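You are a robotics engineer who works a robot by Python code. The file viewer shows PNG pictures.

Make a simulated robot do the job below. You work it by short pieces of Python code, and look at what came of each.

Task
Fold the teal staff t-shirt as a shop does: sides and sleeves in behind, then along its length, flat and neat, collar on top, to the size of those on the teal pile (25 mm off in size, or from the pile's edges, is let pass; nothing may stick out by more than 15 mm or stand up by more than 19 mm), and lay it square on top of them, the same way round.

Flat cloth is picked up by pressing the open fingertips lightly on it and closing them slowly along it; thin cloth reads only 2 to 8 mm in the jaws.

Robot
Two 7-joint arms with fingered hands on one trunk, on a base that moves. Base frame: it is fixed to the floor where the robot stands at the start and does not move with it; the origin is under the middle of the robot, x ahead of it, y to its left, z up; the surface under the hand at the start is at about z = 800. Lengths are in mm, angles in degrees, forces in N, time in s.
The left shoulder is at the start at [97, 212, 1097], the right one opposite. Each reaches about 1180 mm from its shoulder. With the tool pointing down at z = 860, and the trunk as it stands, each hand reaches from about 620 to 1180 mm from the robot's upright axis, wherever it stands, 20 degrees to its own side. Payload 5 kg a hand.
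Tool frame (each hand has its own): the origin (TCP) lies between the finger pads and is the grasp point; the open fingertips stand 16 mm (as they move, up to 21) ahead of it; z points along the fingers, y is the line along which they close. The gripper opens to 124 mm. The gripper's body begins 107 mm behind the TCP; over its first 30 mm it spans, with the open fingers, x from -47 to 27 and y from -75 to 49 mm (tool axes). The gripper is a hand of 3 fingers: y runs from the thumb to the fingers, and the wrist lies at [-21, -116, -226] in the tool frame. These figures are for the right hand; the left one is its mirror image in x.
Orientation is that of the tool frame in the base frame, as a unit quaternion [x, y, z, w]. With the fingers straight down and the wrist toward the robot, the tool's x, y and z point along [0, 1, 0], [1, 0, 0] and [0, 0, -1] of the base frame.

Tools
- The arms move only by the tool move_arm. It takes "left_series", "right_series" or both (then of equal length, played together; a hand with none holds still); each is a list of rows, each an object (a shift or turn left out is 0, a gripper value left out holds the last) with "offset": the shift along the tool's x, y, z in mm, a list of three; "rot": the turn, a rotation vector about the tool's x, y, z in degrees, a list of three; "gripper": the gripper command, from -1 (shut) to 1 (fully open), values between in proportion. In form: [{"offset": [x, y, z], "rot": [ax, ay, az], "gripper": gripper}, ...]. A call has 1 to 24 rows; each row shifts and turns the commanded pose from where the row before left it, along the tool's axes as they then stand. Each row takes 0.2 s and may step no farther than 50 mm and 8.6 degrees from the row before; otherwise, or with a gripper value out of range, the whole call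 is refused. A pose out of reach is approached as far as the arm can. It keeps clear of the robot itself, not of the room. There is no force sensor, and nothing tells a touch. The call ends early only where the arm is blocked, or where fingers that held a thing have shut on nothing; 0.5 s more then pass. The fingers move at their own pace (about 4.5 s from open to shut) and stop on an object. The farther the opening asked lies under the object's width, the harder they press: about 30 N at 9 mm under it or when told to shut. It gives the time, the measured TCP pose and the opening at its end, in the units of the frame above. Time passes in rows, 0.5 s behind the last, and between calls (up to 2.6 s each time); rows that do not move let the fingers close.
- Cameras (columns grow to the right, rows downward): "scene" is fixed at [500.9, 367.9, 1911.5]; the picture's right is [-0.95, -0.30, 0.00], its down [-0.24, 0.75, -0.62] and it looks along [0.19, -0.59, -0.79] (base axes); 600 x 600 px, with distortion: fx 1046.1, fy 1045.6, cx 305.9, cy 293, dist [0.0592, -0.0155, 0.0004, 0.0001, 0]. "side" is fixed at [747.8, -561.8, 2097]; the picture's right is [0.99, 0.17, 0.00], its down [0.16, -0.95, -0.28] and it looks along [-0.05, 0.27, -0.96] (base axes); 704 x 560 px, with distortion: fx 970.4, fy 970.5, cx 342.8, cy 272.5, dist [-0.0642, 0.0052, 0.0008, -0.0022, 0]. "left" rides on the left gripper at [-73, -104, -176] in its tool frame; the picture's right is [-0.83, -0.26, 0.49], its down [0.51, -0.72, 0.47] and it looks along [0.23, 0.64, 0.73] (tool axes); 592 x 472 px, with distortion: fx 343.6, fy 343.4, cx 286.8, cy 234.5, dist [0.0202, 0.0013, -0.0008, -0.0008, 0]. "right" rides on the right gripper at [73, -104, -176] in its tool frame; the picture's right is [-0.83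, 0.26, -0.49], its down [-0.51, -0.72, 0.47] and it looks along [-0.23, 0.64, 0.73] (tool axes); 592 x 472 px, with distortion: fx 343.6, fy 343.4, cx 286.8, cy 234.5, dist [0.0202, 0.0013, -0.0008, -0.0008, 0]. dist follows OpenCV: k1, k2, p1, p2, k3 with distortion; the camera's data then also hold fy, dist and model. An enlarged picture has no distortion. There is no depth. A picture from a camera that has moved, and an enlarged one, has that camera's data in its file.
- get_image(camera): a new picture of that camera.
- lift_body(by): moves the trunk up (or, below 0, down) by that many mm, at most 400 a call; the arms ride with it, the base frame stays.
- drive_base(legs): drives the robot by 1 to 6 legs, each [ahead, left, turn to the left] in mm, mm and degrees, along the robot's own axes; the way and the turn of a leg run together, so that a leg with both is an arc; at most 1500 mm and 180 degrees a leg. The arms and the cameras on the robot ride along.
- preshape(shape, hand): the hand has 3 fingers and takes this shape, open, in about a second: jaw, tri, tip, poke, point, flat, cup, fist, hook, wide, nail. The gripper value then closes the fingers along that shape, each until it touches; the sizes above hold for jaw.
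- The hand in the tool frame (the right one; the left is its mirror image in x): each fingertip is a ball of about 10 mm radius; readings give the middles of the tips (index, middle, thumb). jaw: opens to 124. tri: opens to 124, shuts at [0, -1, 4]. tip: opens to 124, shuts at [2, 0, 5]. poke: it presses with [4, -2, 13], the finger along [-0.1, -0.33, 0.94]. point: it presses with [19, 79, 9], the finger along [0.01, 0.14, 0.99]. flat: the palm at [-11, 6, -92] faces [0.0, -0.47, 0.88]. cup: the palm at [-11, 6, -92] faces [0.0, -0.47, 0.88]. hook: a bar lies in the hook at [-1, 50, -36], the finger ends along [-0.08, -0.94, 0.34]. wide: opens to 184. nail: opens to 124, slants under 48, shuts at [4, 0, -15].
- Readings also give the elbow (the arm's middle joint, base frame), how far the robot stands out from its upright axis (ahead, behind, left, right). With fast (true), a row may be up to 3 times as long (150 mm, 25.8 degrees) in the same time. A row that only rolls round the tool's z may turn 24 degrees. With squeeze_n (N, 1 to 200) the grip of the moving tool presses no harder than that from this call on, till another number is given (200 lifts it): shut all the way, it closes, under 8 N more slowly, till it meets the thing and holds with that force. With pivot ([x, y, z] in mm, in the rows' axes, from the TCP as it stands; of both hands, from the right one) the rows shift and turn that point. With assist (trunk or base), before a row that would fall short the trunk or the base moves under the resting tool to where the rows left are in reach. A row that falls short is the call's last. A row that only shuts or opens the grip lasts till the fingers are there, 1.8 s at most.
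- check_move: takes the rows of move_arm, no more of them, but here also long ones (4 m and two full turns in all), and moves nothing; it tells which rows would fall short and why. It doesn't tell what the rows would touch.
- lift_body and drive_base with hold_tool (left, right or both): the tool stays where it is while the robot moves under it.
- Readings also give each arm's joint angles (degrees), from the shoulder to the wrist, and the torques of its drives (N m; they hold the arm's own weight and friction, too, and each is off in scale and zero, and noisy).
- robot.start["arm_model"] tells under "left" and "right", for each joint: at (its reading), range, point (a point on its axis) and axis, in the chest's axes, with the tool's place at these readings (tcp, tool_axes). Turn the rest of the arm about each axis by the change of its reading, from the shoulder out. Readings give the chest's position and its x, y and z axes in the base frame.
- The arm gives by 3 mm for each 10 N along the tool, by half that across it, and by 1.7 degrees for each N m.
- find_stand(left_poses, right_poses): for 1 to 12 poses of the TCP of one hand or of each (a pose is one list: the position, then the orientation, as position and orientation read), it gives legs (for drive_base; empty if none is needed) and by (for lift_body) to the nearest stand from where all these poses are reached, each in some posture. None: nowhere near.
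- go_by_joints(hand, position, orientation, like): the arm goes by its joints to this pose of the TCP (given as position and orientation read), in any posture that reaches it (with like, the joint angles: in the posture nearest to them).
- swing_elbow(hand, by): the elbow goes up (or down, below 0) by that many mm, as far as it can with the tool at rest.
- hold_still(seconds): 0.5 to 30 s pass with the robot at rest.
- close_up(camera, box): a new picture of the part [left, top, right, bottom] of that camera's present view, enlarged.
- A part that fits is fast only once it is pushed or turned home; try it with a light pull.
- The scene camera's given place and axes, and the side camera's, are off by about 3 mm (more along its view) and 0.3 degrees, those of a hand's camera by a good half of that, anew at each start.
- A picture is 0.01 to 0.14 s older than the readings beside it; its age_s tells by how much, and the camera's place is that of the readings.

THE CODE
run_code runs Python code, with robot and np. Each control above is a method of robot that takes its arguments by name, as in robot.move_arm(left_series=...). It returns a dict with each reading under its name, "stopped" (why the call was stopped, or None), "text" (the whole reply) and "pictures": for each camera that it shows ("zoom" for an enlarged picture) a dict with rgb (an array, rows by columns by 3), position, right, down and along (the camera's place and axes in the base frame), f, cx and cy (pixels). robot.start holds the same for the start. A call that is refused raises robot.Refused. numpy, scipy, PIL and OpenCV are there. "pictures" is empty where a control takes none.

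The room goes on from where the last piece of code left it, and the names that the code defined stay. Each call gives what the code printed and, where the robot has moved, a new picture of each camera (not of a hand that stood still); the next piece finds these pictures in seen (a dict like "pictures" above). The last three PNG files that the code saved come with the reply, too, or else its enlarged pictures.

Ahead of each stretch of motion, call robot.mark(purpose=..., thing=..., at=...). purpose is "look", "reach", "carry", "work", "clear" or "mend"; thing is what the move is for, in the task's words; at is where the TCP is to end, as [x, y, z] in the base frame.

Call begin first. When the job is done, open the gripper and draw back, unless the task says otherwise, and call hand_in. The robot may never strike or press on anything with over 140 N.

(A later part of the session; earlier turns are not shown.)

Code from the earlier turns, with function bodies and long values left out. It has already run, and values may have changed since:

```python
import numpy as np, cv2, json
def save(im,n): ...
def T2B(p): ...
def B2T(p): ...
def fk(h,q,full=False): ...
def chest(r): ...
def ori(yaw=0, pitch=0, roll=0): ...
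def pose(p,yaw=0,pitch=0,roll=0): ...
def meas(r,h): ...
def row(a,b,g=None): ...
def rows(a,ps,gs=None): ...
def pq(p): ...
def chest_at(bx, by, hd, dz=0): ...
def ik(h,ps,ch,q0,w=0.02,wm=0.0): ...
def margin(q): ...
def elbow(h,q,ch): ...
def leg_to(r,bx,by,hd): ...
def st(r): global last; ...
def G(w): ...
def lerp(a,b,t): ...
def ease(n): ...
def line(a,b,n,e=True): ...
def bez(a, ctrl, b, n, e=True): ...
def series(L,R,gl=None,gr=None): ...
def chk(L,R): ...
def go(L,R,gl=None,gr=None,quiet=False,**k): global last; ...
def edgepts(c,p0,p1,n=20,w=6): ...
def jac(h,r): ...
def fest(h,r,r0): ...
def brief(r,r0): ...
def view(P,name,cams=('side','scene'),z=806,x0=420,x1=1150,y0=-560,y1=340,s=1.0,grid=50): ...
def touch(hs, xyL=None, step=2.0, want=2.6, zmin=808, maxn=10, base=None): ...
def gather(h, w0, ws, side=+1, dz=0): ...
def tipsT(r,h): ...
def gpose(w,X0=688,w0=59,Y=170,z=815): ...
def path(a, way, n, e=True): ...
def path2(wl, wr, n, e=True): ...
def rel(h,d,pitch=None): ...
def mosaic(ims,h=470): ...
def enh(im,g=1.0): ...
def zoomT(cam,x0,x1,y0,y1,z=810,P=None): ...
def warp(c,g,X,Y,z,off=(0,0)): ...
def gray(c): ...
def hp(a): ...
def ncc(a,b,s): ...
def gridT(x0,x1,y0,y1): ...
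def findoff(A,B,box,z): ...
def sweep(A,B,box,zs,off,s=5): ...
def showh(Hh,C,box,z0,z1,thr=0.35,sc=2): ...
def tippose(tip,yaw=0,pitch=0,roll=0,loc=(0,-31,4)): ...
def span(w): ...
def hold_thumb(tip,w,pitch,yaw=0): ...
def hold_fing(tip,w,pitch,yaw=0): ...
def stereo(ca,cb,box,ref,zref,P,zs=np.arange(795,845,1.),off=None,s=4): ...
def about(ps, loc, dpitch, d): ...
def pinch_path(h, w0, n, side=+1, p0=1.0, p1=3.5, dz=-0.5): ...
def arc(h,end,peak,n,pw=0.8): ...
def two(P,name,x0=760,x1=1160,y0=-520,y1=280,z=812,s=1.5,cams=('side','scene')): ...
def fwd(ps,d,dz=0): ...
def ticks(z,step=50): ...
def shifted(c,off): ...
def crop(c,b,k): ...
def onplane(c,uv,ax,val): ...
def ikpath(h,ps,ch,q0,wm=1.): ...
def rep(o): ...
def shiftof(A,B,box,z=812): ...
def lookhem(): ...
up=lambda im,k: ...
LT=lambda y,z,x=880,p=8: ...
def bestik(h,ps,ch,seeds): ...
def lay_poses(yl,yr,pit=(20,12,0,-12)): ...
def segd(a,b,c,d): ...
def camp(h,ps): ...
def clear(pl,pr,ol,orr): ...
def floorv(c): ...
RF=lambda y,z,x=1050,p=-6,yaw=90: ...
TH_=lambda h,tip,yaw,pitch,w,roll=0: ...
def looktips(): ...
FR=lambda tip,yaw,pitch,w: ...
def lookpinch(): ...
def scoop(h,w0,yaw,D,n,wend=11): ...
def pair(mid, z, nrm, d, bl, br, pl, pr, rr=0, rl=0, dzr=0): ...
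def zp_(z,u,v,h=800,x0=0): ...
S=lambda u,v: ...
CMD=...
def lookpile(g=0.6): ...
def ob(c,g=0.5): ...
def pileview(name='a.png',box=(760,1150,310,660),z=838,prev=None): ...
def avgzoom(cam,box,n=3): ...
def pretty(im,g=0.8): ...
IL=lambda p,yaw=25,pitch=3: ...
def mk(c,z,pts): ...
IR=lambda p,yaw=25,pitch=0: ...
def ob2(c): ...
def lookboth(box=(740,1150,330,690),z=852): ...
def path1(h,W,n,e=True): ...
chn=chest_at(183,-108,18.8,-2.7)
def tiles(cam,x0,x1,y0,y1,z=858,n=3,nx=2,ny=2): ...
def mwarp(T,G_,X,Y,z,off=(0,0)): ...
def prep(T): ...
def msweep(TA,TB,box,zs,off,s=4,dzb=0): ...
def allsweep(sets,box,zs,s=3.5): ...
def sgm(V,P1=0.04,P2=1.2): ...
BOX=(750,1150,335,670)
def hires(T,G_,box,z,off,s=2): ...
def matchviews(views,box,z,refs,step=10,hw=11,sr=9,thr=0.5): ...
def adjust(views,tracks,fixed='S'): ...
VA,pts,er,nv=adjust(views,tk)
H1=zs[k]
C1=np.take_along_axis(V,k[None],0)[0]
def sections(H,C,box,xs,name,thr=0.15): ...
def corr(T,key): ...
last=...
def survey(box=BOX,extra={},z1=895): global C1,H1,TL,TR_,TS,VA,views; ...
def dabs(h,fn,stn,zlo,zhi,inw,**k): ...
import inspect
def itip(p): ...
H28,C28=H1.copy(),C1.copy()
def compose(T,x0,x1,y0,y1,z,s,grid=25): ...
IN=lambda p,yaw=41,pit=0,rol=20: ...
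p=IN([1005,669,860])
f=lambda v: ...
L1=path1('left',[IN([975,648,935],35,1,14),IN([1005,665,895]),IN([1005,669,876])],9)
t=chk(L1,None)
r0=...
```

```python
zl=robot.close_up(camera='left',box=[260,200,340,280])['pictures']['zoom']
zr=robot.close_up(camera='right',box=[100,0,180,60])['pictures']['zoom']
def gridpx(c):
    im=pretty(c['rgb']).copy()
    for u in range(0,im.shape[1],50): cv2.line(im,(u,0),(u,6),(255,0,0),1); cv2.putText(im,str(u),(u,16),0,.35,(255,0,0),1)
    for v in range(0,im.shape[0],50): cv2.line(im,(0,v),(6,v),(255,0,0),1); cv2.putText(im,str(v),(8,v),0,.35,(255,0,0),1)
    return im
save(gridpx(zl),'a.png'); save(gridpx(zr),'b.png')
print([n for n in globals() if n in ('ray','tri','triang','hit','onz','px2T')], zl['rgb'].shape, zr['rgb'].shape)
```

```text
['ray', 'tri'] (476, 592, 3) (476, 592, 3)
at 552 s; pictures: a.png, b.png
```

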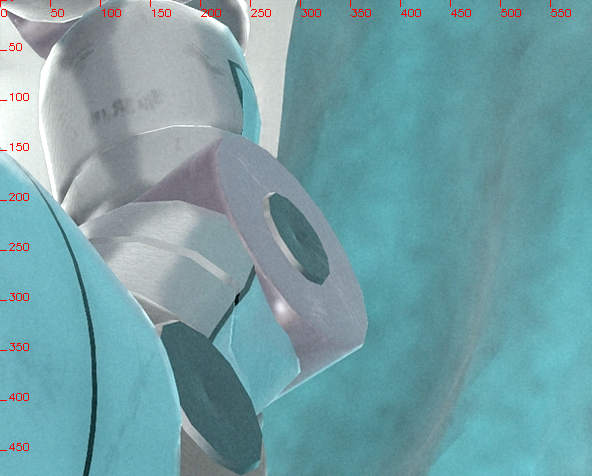

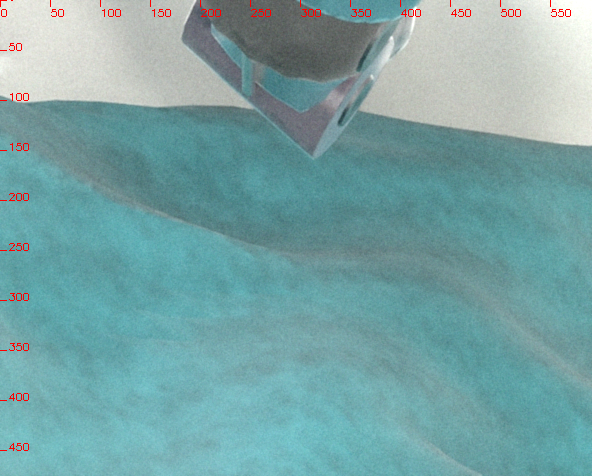

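```python
def rr(c,u,v):
    d=np.array(c['along'])+np.array(c['right'])*(u-c['cx'])/c['f']+np.array(c['down'])*(v-c['cy'])/c['f']; return np.array(c['position'],float),d/np.linalg.norm(d)
def tr2(a,b):
    A=np.stack([a[1],-b[1]],1); t=np.linalg.lstsq(A,b[0]-a[0],rcond=None)[0]; return a[0]+t[0]*a[1],b[0]+t[1]*b[1]
pa,pb=tr2(rr(zl,364,346),rr(zr,314,158)); print(B2T(pa),B2T(pb))
p,R=meas(last,'left'); KN=R.T@(pa-p); print(KN)
for yaw,pit,rol in ((41,0,20),(41,-8,20),(50,-8,15),(50,0,12),(55,-5,10)):
    q=IN([1005,650,860],yaw,pit,rol); f=lambda v:np.round(B2T(q[0]+q[1]@np.array(v,float))).tolist()
    print(yaw,pit,rol,'thumb knuckle',f(KN),'outer',f([37,60,-60]),f([37,60,-110]))
```

```text
[963.37108659 613.07547141 886.31947575] [963.20613923 613.48168646 886.72386157]
[-30.37693821  10.7075264  -14.90439124]
41 0 20 thumb knuckle [964.0, 594.0, 871.0] outer [970.0, 663.0, 936.0] [981.0, 650.0, 983.0]
41 -8 20 thumb knuckle [966.0, 596.0, 880.0] outer [978.0, 670.0, 938.0] [994.0, 661.0, 984.0]
50 -8 15 thumb knuckle [974.0, 591.0, 881.0] outer [970.0, 669.0, 935.0] [985.0, 666.0, 982.0]
50 0 12 thumb knuckle [972.0, 590.0, 873.0] outer [961.0, 664.0, 931.0] [969.0, 657.0, 980.0]
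55 -5 10 thumb knuckle [978.0, 588.0, 879.0] outer [961.0, 666.0, 930.0] [971.0, 665.0, 980.0]
at 552 s; pictures: none, as the robot has not moved
```

```python
IN=lambda p,yaw=44,pit=-5,rol=20: tippose(p,yaw,pit,rol,(-19.4,78.0,0.3))
q=IN([1005,669,861]); f=lambda v:np.round(B2T(q[0]+q[1]@np.array(v,float))).tolist()
print('thumb knuckle',f(KN),'outer',f([37,60,-60]),f([37,60,-110]))
pre=robot.close_up(camera='left',box=[200,60,480,400])['pictures']['zoom']
L2=[IN([1005,669,868],42.5,-2.5),IN([1005,669,861]),IN([1005,663,861]),IN([1005,656,861]),IN([1005,650,861]),IN([1005,650,861]),IN([1005,650,861]),IN([1005,659,861]),IN([1005,668,862])]
t=chk(L2,None)
if 'every row' in t:
    robot.mark(purpose='work',thing='left edge of the folded teal t-shirt (square it to the pile)',at=L2[-1][0].tolist())
    r=go(L2,None); print(tipsT(r,'left'),fest('left',r,r0))
    post=robot.close_up(camera='left',box=[200,60,480,400])['pictures']['zoom']
    save(np.hstack([compose([pre],880,1110,560,690,863,3.5),compose([post],880,1110,560,690,863,3.5)]),'a.png')
    z=robot.close_up(camera='right',box=[0,0,260,200])['pictures']['zoom']; save(pretty(z['rgb']),'b.png')
```

```text
thumb knuckle [968.0, 612.0, 877.0] outer [974.0, 684.0, 938.0] [989.0, 675.0, 985.0]
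every row is in reach
left fingertips at the last pose, as now bent (base frame): [[1172.0, 280.0, 863.0], [1098.0, 255.0, 947.0], [1144.0, 251.0, 896.0]]
t 554.8 stopped None base [183.0, -108.0] 18.8 chest z 1107.9
  left [934.8, 627.2, 876.0] ypr [44.0, 5.2, 20.0] w 118.9 q [138.0, 42.0, -112.0, 69.0, 67.0, -74.0, 50.0]
     tips [[-19.2, 77.2, 0.4], [14.6, -8.8, -70.0], [-23.2, 36.9, -33.3]] tq [43.3, -3.79, 19.35, -6.8, -0.53, 0.71, -0.29]
  right [816.1, 233.6, 974.3] ypr [30.0, -2.1, -0.0] w 0.0 q [133.0, 23.0, -86.0, 112.0, 61.0, -86.0, 78.0]
     tips [[19.0, 78.5, 0.1], [-14.1, -9.3, -68.8], [22.4, 36.9, -33.0]] tq [46.92, -0.54, 10.96, -1.46, -2.08, 0.26, 0.33]
  lag {'left': [-2.1, -0.3, 0.3], 'right': [1.1, -1.4, -0.7]}
[[1002.1  667.3  862. ]
 [ 940.3  618.2  947.3]
 [ 985.9  630.3  895.9]] [ 1.28678416  0.37123628 -1.12000648]
at 555 s; pictures: scene, left, side, a.png, b.png
```

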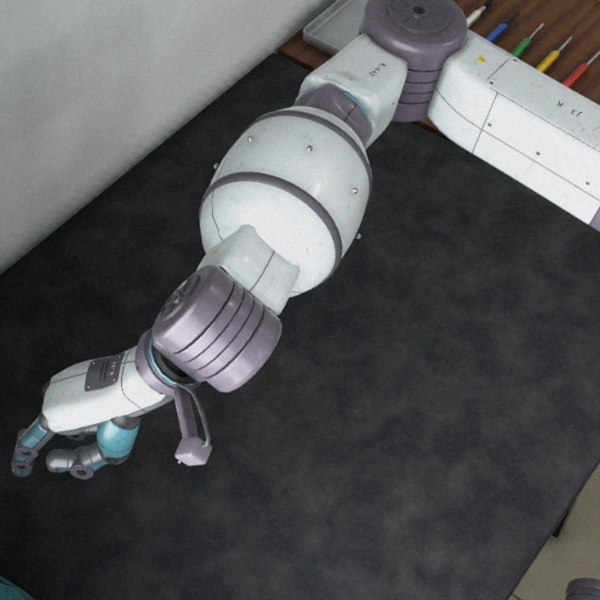

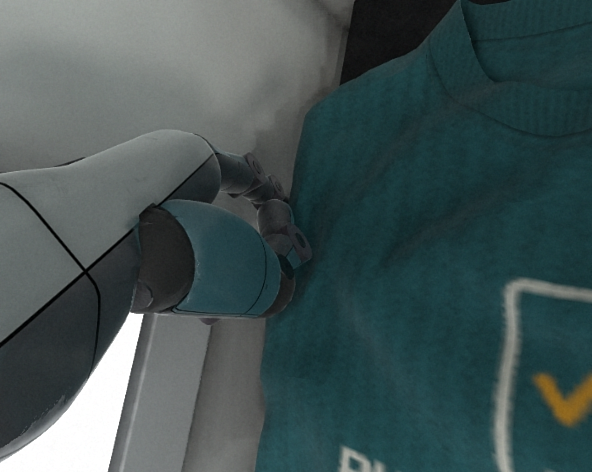

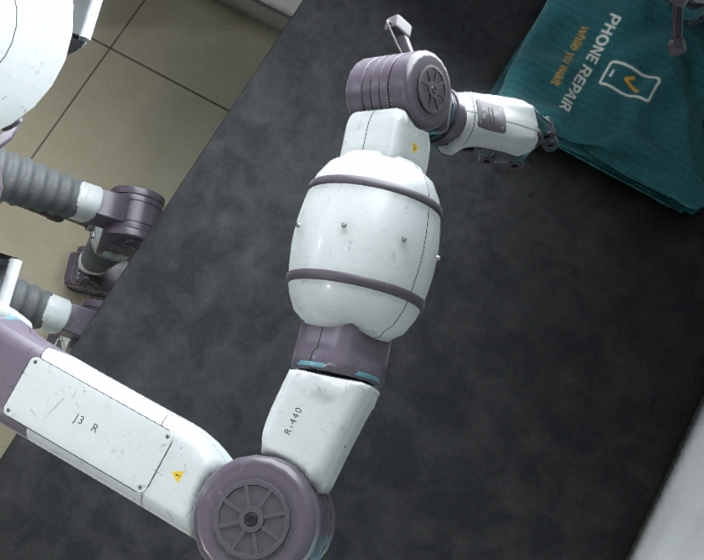

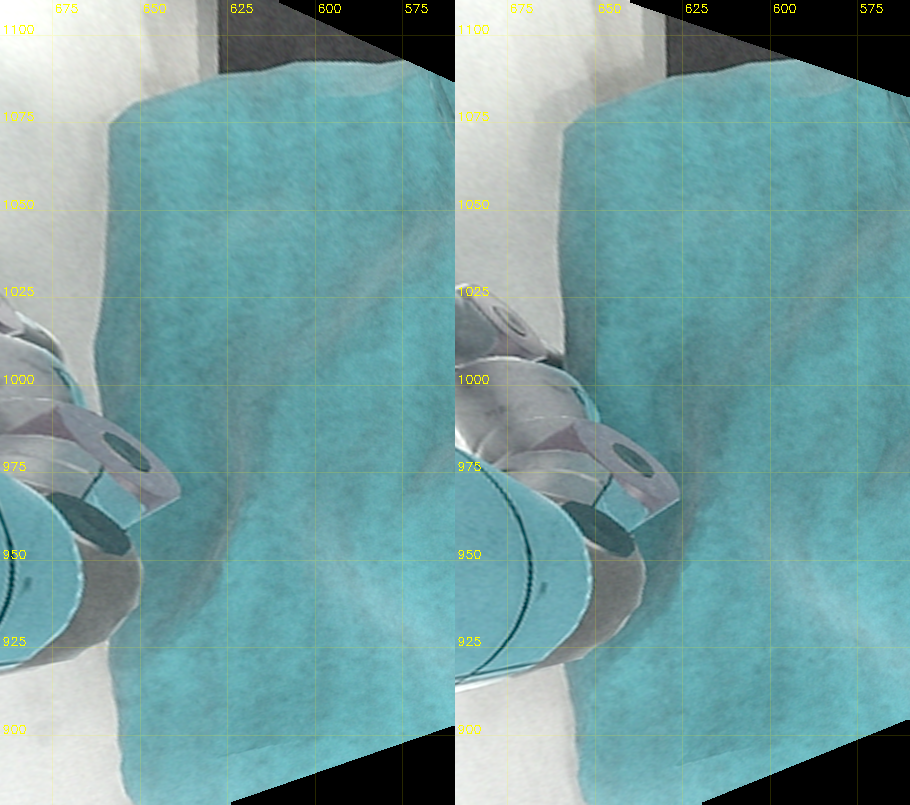

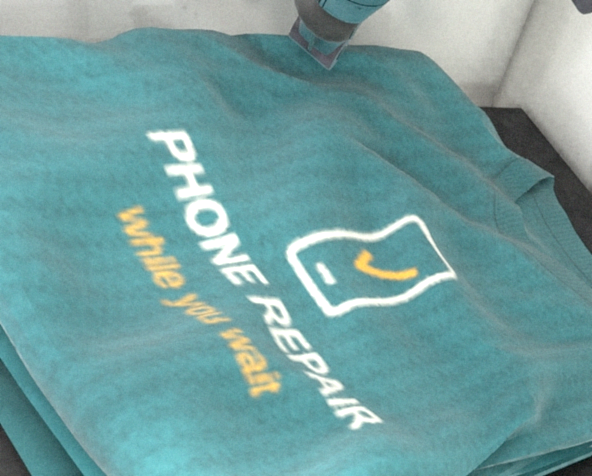

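```python
def nudge(x,y1,y0=668,z=861,**k): return [IN([x,y0,z],**k),IN([x,(y0+y1)/2,z],**k),IN([x,y1,z],**k),IN([x,y1,z],**k),IN([x,y1,z],**k),IN([x,y0-2,z],**k)]
A=[IN([1032,669,862])]+nudge(1056,648)+[IN([1038,668,861])]+nudge(1020,643)
B=[IN([1002,668,861])]+nudge(984,643)+[IN([966,667,861],46,-6)]+nudge(948,645,667,yaw=47,pit=-7)+[IN([948,664,880],47,-7)]
t=chk(A+B[:10],None)
if 'every row' in t:
    robot.mark(purpose='work',thing='left edge of the folded teal t-shirt (square it to the pile)',at=B[-1][0].tolist())
    r=go(A,None,quiet=True); print(r['stopped'],tipsT(r,'left')[0],fest('left',r,r0))
    if r['stopped'] is None:
        r=go(B,None); print(tipsT(r,'left'),fest('left',r,r0))
    post2=robot.close_up(camera='left',box=[200,20,480,400])['pictures']['zoom']
    save(np.hstack([compose([pre],860,1110,560,690,863,3.5),compose([post2],860,1110,560,690,863,3.5)]),'a.png')
    z=robot.close_up(camera='right',box=[0,0,260,200])['pictures']['zoom']; save(pretty(z['rgb']),'b.png')
```

```text
every row is in reach
left fingertips at the last pose, as now bent (base frame): [[1114.0, 289.0, 862.0], [1044.0, 261.0, 949.0], [1088.0, 259.0, 896.0]]
None [1018.6  666.4  860.3] [-0.39225708 -1.85635987  0.79774378]
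t 562.2 stopped None base [183.0, -108.0] 18.8 chest z 1105.5
  left [881.1, 619.8, 897.5] ypr [47.2, 7.1, 20.2] w 118.9 q [143.0, 47.0, -114.0, 78.0, 68.0, -80.0, 53.0]
     tips [[-19.2, 77.2, 0.4], [14.6, -8.8, -70.0], [-23.2, 36.9, -33.3]] tq [39.47, -3.65, 18.07, -7.7, -0.69, 0.71, -0.42]
  right [816.5, 232.9, 974.7] ypr [30.0, -2.1, 0.1] w 0.0 q [134.0, 23.0, -86.0, 112.0, 61.0, -86.0, 78.0]
     tips [[19.0, 78.5, 0.1], [-14.1, -9.3, -68.8], [22.4, 36.9, -33.0]] tq [45.74, -0.5, 12.15, -3.06, -1.9, 0.45, 0.32]
  lag {'left': [-1.4, -0.6, 1.1], 'right': [1.5, -2.1, -0.3]}
[[945.7 663.1 881.1]
 [888.7 612.6 968.8]
 [932.3 626.1 916. ]] [ 0.33234836 -1.89147051  3.10987121]
at 562 s; pictures: scene, left, side, a.png, b.png
```

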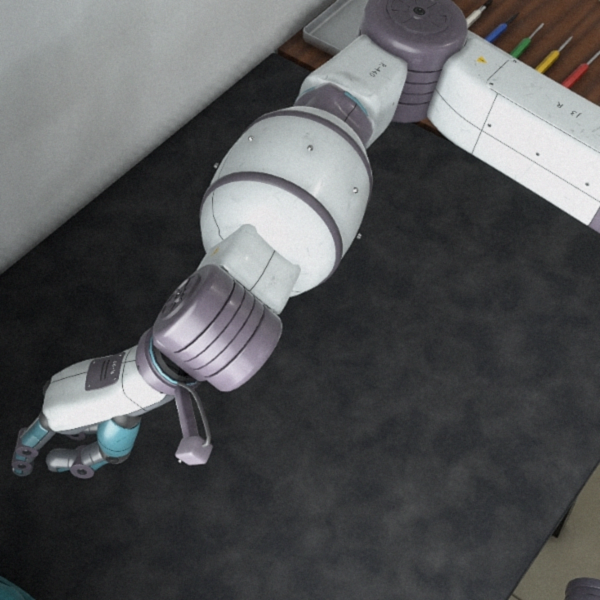

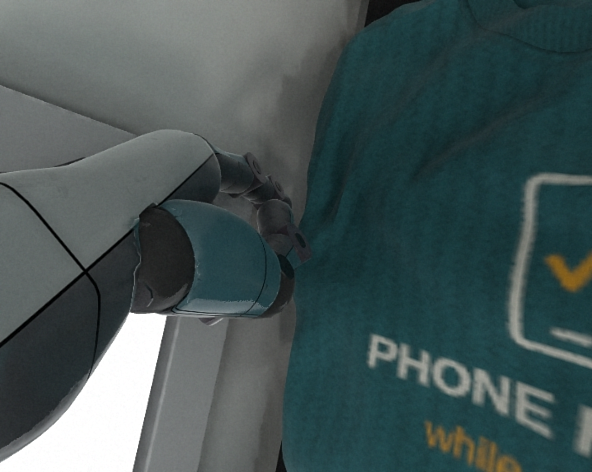

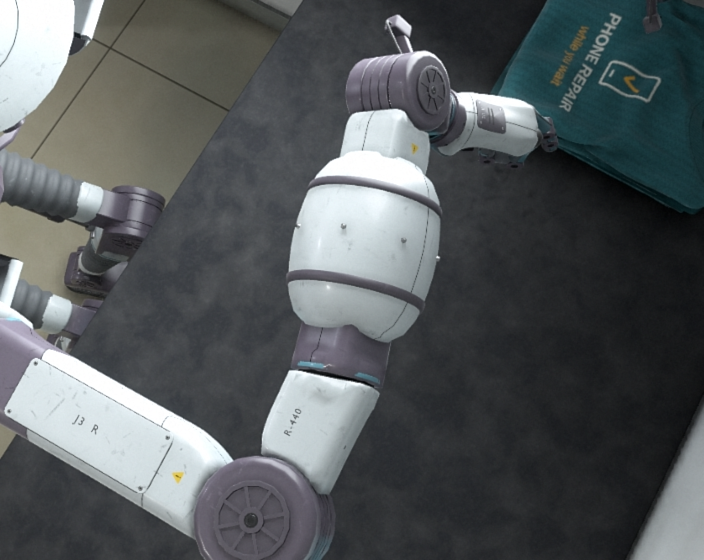

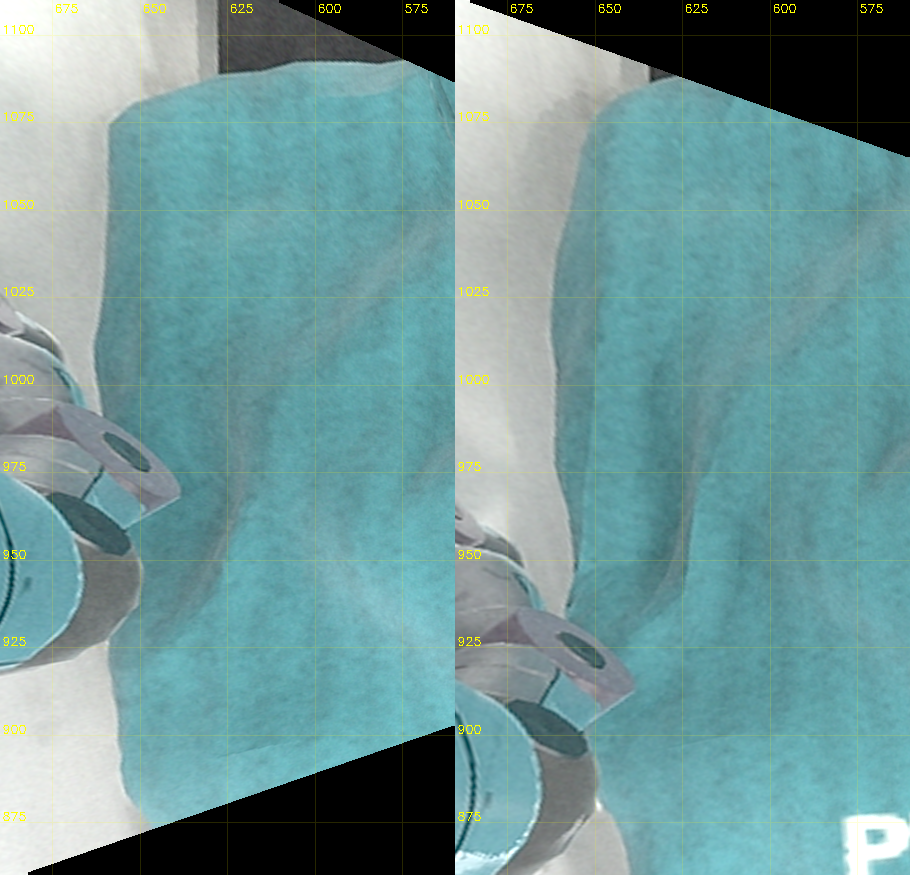

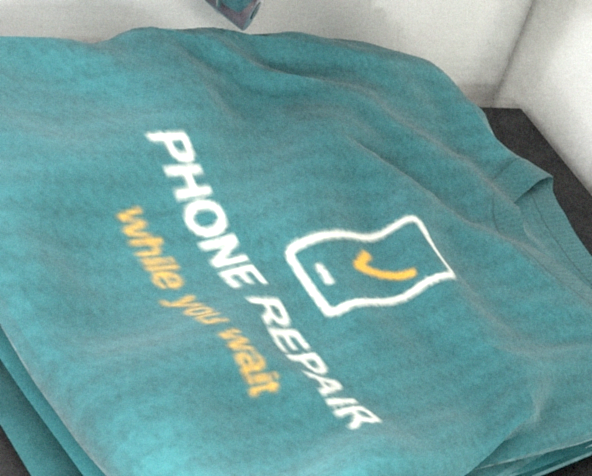

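```python
low=corr([robot.close_up(camera='left',box=[200,0,480,400])['pictures']['zoom']],'L'); lowraw=post2
Lb=path1('left',[IN([935,650,925],38,-3,13),pose([800,604,985],24,3)],8)
t=chk(Lb,None)
if 'every row' in t:
    robot.mark(purpose='clear',thing='folded teal t-shirt',at=Lb[-1][0].tolist())
    r=go(Lb,None,quiet=True); print(r['stopped'])
    VA28=VA
    im=survey(); H29,C29=H1.copy(),C1.copy()
    save(np.hstack([im,showh(H29-H28,np.minimum(C29,C28),BOX,-12,12,0.12,2.2)]),'c.png')
    save(np.hstack([compose(VA28['L'][0],750,1150,560,690,860,2.6),compose(VA['L'][0],750,1150,560,690,860,2.6),compose(VA28['S'][0],750,1150,560,690,860,2.6),compose(VA['S'][0],750,1150,560,690,860,2.6)]),'a.png')
    sections(H29,C29,BOX,[865,890,915,940,965,985,1005,1025,1045],'b.png')
```

```text
every row is in reach
left fingertips at the last pose, as now bent (base frame): [[1036.0, 277.0, 989.0], [946.0, 304.0, 1055.0], [995.0, 270.0, 1020.0]]
None
S 658 [0. 0. 0.] [0. 0. 0.]
L 603 [-0.2 -2.5 -3.5] [ 0.11  0.39 -0.17]
R 585 [ 1.6 -4.5  0.3] [-0.09 -0.03 -0.32]
res [0.09662217 0.20864507 0.42427447]
at 564 s; pictures: scene, left, side, c.png, a.png, b.png
```

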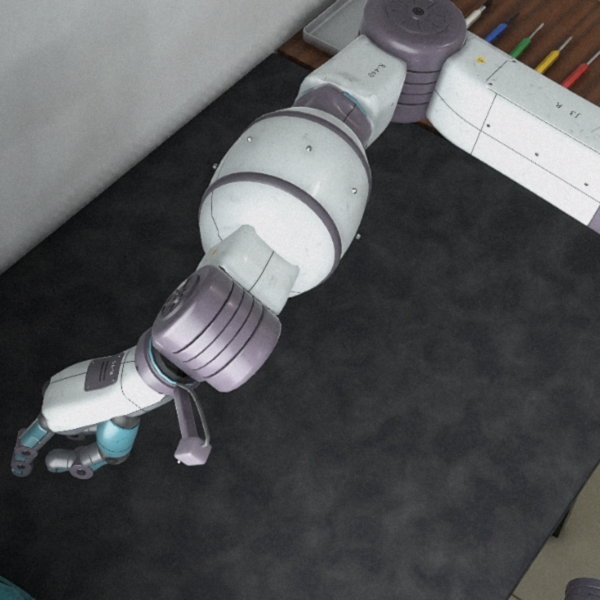

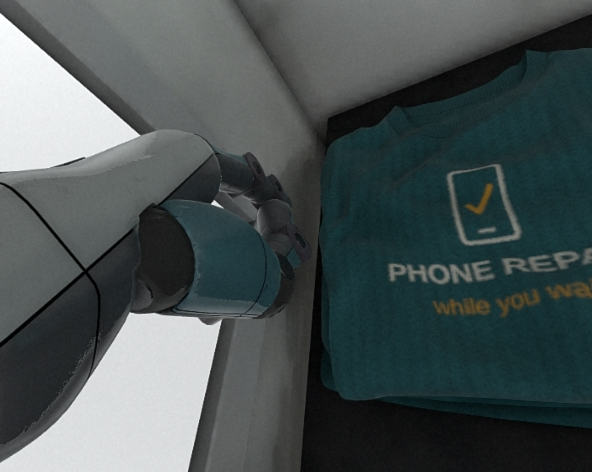

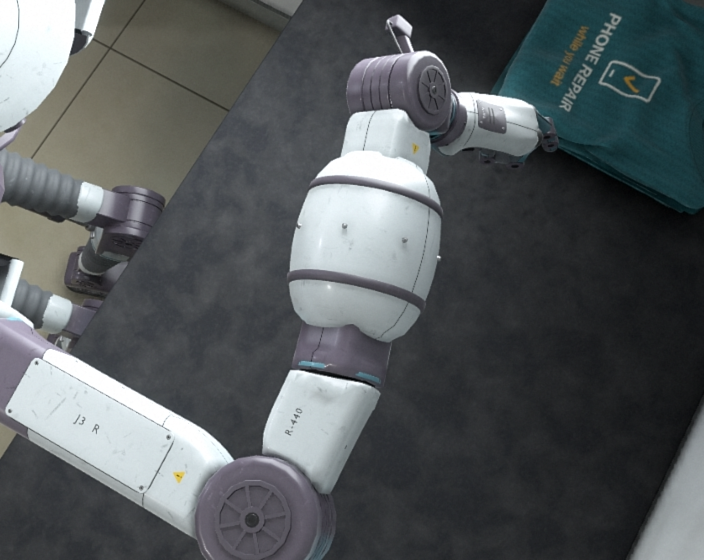

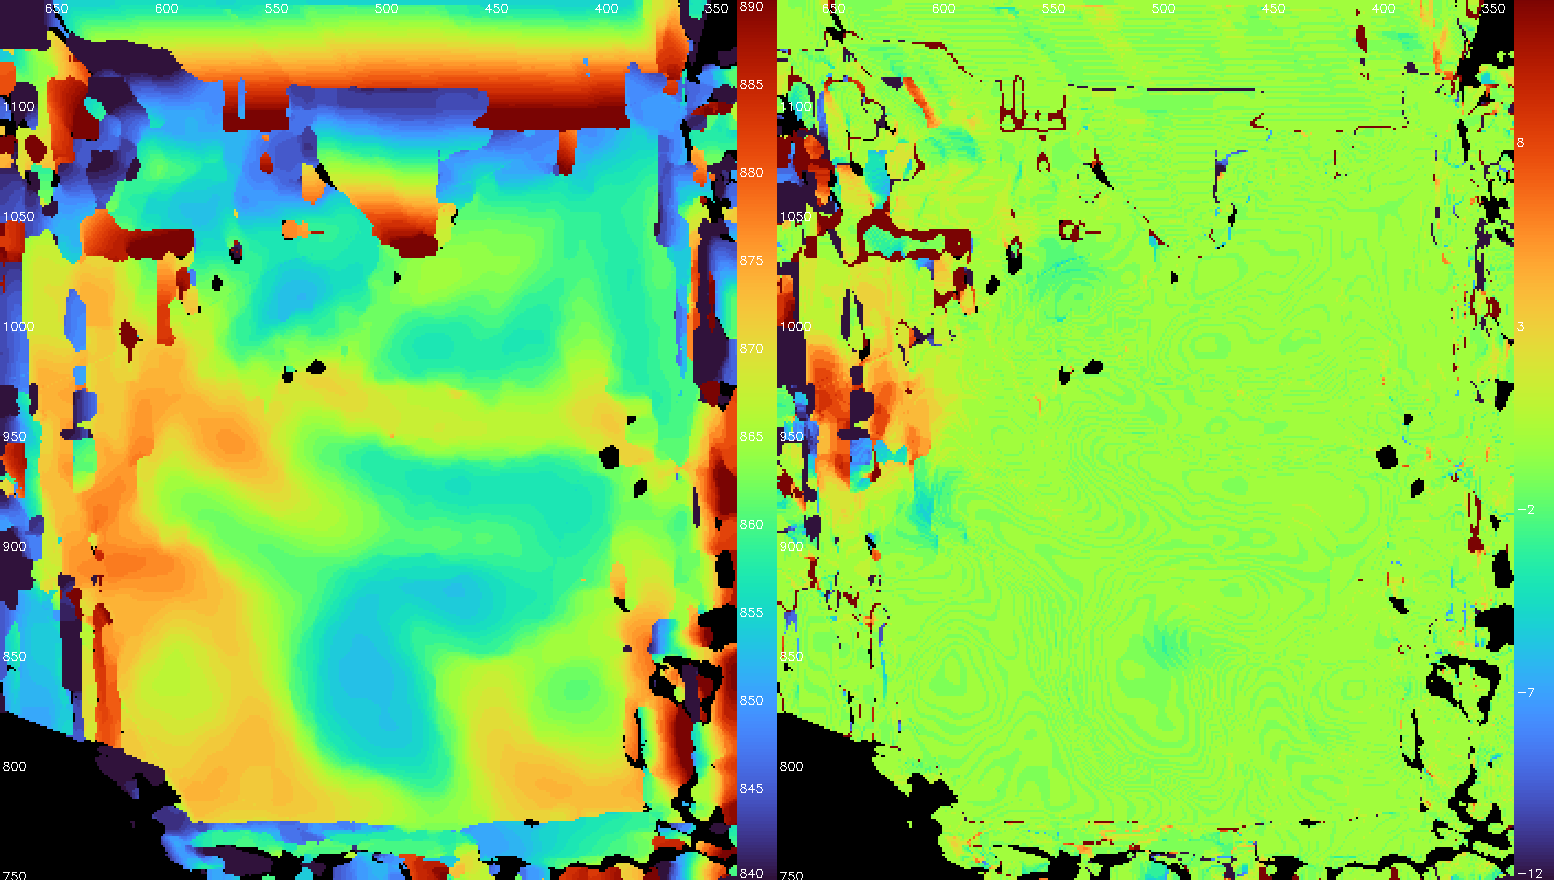

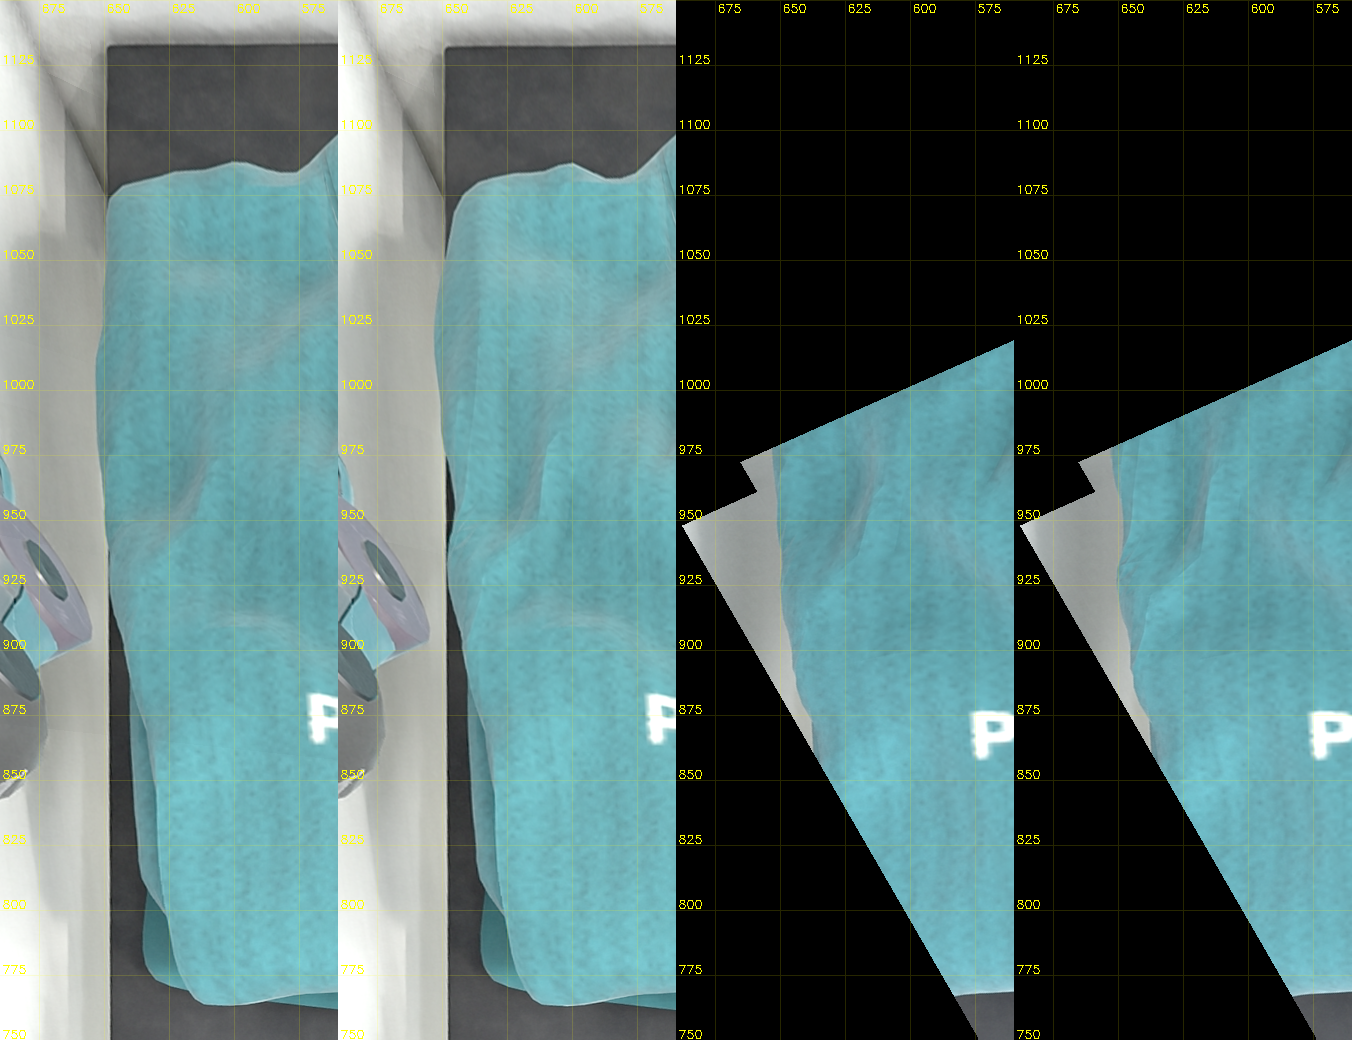

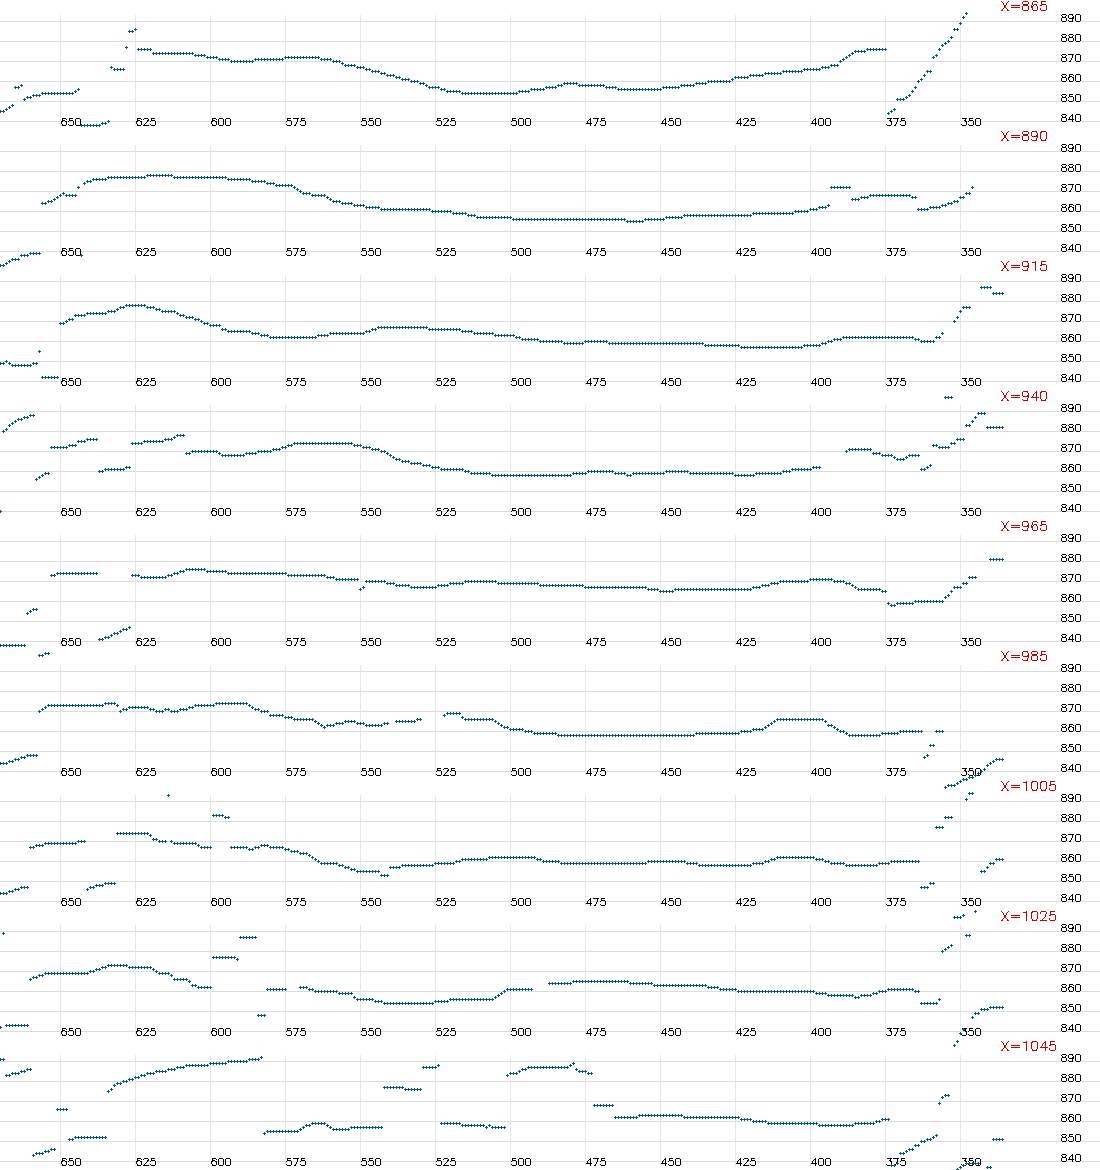

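```python
ILs=lambda p: tippose(p,30,-2,0,(-19.4,78.0,0.3))
IRs=lambda p: tippose(p,28,3,0,(19.0,78.5,0.1))
L3,R3=path2([ILs([1020,625,935]),ILs([1052,627,882])],[IRs([835,318,905]),IRs([828,335,858])],9)
itr=lambda p:B2T(p[0]+p[1]@np.array([19.0,78.5,0.1]))
print([np.round(itip(p)).tolist() for p in L3]); print([np.round(itr(p)).tolist() for p in R3])
t=chk(L3,R3)
if 'every row' in t:
    robot.mark(purpose='reach',thing='left shoulder and right edge of the folded teal t-shirt',at=R3[-1][0].tolist())
    r=go(L3,R3); r0=r; print(tipsT(r,'left')[0],tipsT(r,'right')[0])
    preR=avgzoom('right',[60,60,340,300]); preL=avgzoom('left',[220,40,560,330])
    save(mosaic([pretty(preR['rgb']),pretty(preL['rgb'])],700),'a.png')
    save(np.hstack([compose([preR],750,1000,320,440,848,3.5),compose([preL],900,1150,520,690,858,3.5)]),'b.png')
```

```text
[[899.0, 619.0, 987.0], [925.0, 619.0, 983.0], [953.0, 620.0, 974.0], [981.0, 622.0, 962.0], [1005.0, 624.0, 947.0], [1024.0, 625.0, 932.0], [1038.0, 626.0, 914.0], [1047.0, 627.0, 896.0], [1053.0, 627.0, 882.0]]
[[868.0, 293.0, 972.0], [860.0, 297.0, 963.0], [852.0, 301.0, 950.0], [844.0, 306.0, 935.0], [838.0, 313.0, 919.0], [834.0, 319.0, 901.0], [832.0, 326.0, 884.0], [829.0, 331.0, 869.0], [828.0, 335.0, 858.0]]
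every row is in reach
left fingertips at the last pose, as now bent (base frame): [[1201.0, 226.0, 882.0], [1115.0, 244.0, 955.0], [1164.0, 215.0, 917.0]]
right fingertips at the last pose, as now bent (base frame): [[892.0, 27.0, 857.0], [807.0, -18.0, 922.0], [850.0, 25.0, 888.0]]
t 566.6 stopped None base [183.0, -108.0] 18.8 chest z 1106.7
  left [973.7, 604.8, 885.4] ypr [30.0, 2.2, 0.3] w 118.9 q [137.0, 47.0, -108.0, 70.0, 79.0, -56.0, 39.0]
     tips [[-19.2, 77.2, 0.4], [14.6, -8.8, -70.0], [-23.2, 36.9, -33.3]] tq [40.89, -3.51, 19.42, -6.36, -0.1, 1.88, -0.3]
  right [768.4, 280.3, 853.6] ypr [28.0, -3.1, 0.1] w 0.0 q [126.0, 16.0, -93.0, 112.0, 49.0, -86.0, 90.0]
     tips [[19.0, 78.5, 0.1], [-14.1, -9.3, -68.8], [22.4, 36.9, -33.0]] tq [46.51, 0.41, 13.06, 1.85, -2.06, 0.11, 0.41]
  lag {'left': [-1.1, -0.0, 0.4], 'right': [0.7, -1.2, -0.4]}
[1050.   626.8  882. ] [828.7 333.8 857.8]
at 567 s; pictures: scene, right, left, side, a.png, b.png
```

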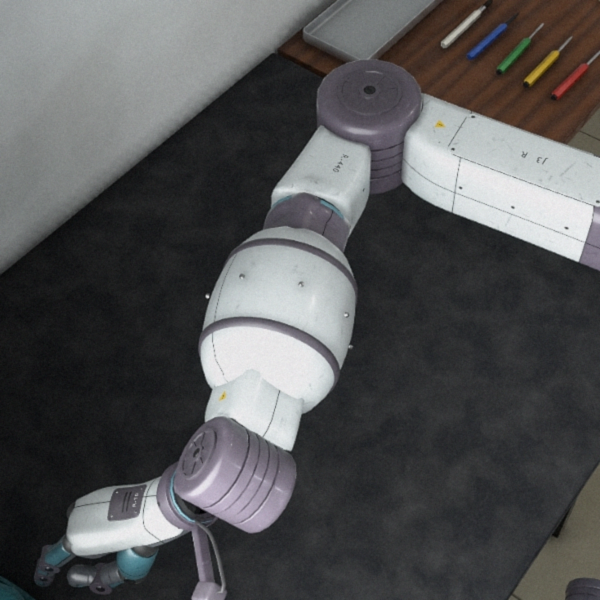

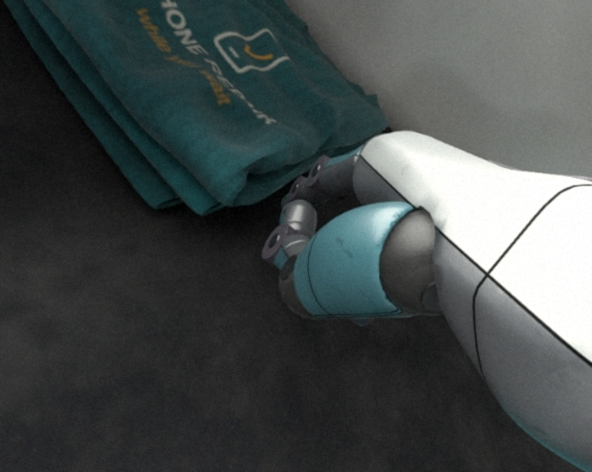

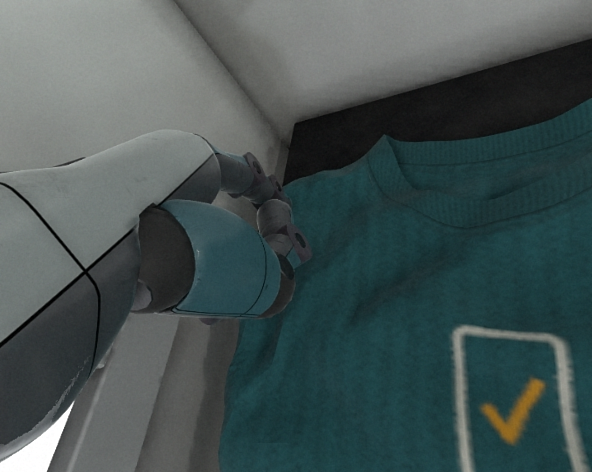

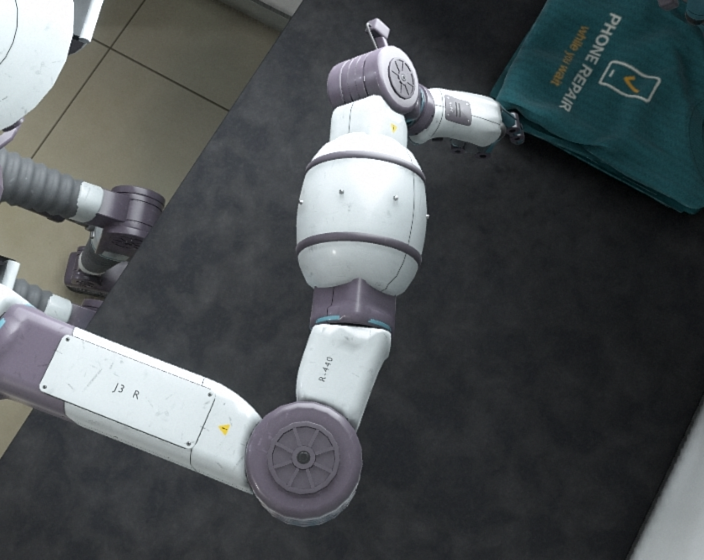

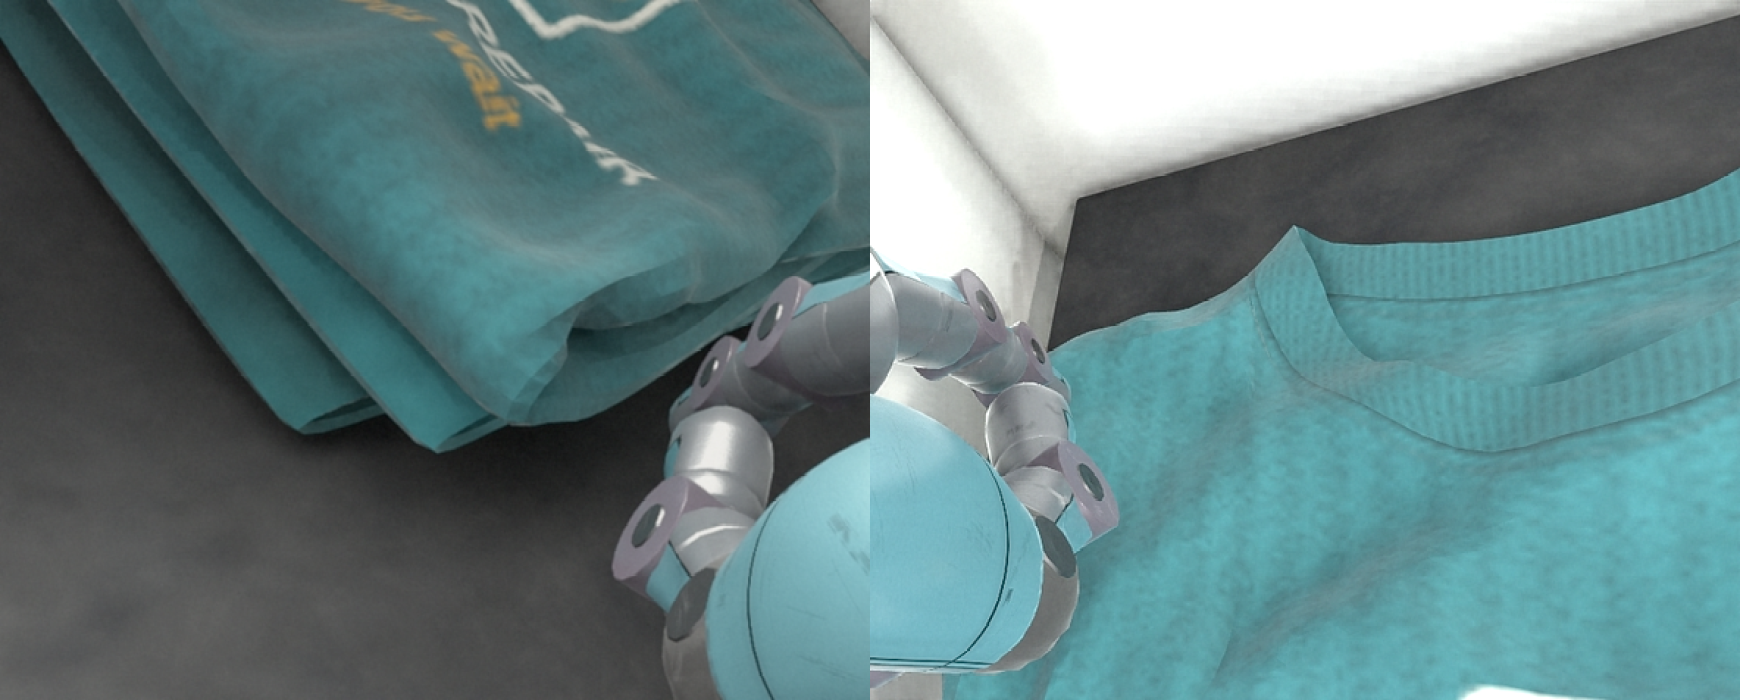

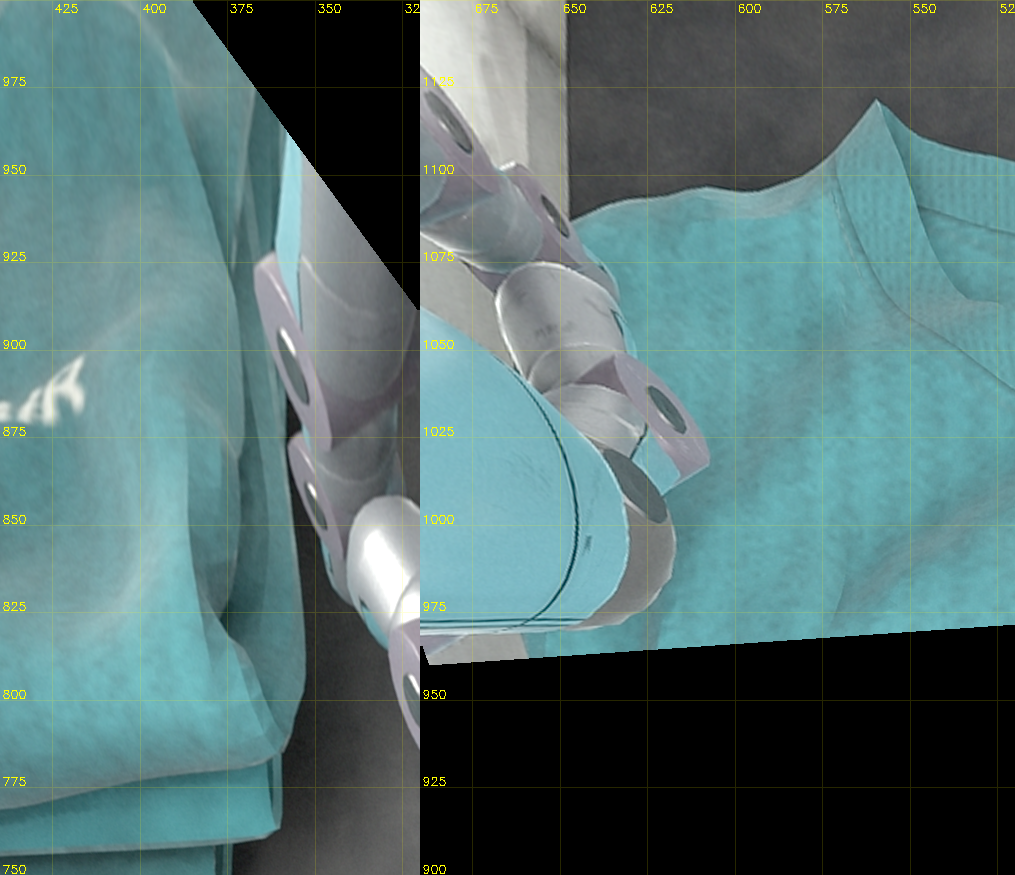

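```python
def rn(x): return [IRs([x,339,850]),IRs([x,348,850]),IRs([x,357,850.5]),IRs([x,364,853]),IRs([x,364,853]),IRs([x,364,853]),IRs([x,341,852])]
R4=rn(836)+[IRs([820,338,851])]+rn(803)+[IRs([803,332,868])]
L4=[ILs([1053,627,870]),ILs([1053,627,861.5]),ILs([1053,627,861.5]),ILs([1053,627,861.5])]+[ILs([1053+16*s,627-18*s,861.5]) for s in np.linspace(0,1,7)[1:]]+[ILs([1069,609,861.5])]*2+[ILs([1069,609,872]),ILs([1069,609,885]),ILs([1067,609,892]),ILs([1065,609,896])]
print(len(L4),len(R4))
t=chk(L4,R4)
if 'every row' in t:
    robot.mark(purpose='work',thing='edges of the folded teal t-shirt (square them to the pile)',at=R4[-1][0].tolist())
    r=go(L4,R4); print(tipsT(r,'left')[0],tipsT(r,'right')[0])
    postR=avgzoom('right',[60,60,340,300]); postL=avgzoom('left',[200,40,560,400])
    save(mosaic([pretty(postR['rgb']),pretty(postL['rgb'])],700),'a.png')
    save(np.hstack([compose([preR],750,1000,320,440,848,3.2),compose([postR],750,1000,320,440,848,3.2),compose([preL],900,1150,520,690,858,3.2),compose([postL],900,1150,520,690,858,3.2)]),'b.png')
```

```text
16 16
every row is in reach
left fingertips at the last pose, as now bent (base frame): [[1207.0, 205.0, 896.0], [1120.0, 223.0, 969.0], [1170.0, 194.0, 931.0]]
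right fingertips at the last pose, as now bent (base frame): [[868.0, 33.0, 868.0], [783.0, -12.0, 932.0], [825.0, 31.0, 898.0]]
t 571.0 stopped None base [183.0, -108.0] 18.8 chest z 1106.5
  left [986.0, 586.3, 899.0] ypr [30.0, 2.1, 0.3] w 118.9 q [138.0, 46.0, -107.0, 70.0, 79.0, -57.0, 40.0]
     tips [[-19.1, 77.8, 0.5], [14.6, -8.8, -70.0], [-23.2, 36.9, -33.3]] tq [42.52, -2.92, 18.67, -6.45, -0.08, 1.52, -0.58]
  right [743.7, 276.8, 863.5] ypr [28.0, -3.1, 0.1] w 0.0 q [127.0, 15.0, -92.0, 115.0, 50.0, -89.0, 92.0]
     tips [[19.0, 78.5, 0.1], [-14.1, -9.3, -68.8], [22.4, 36.9, -33.0]] tq [45.92, -0.77, 10.87, 0.62, -1.88, 0.13, 0.35]
  lag {'left': [-1.8, -0.5, -0.0], 'right': [1.0, -1.6, -0.5]}
[1062.8  608.7  895.6] [804.  330.4 867.7]
at 571 s; pictures: scene, right, left, side, a.png, b.png
```

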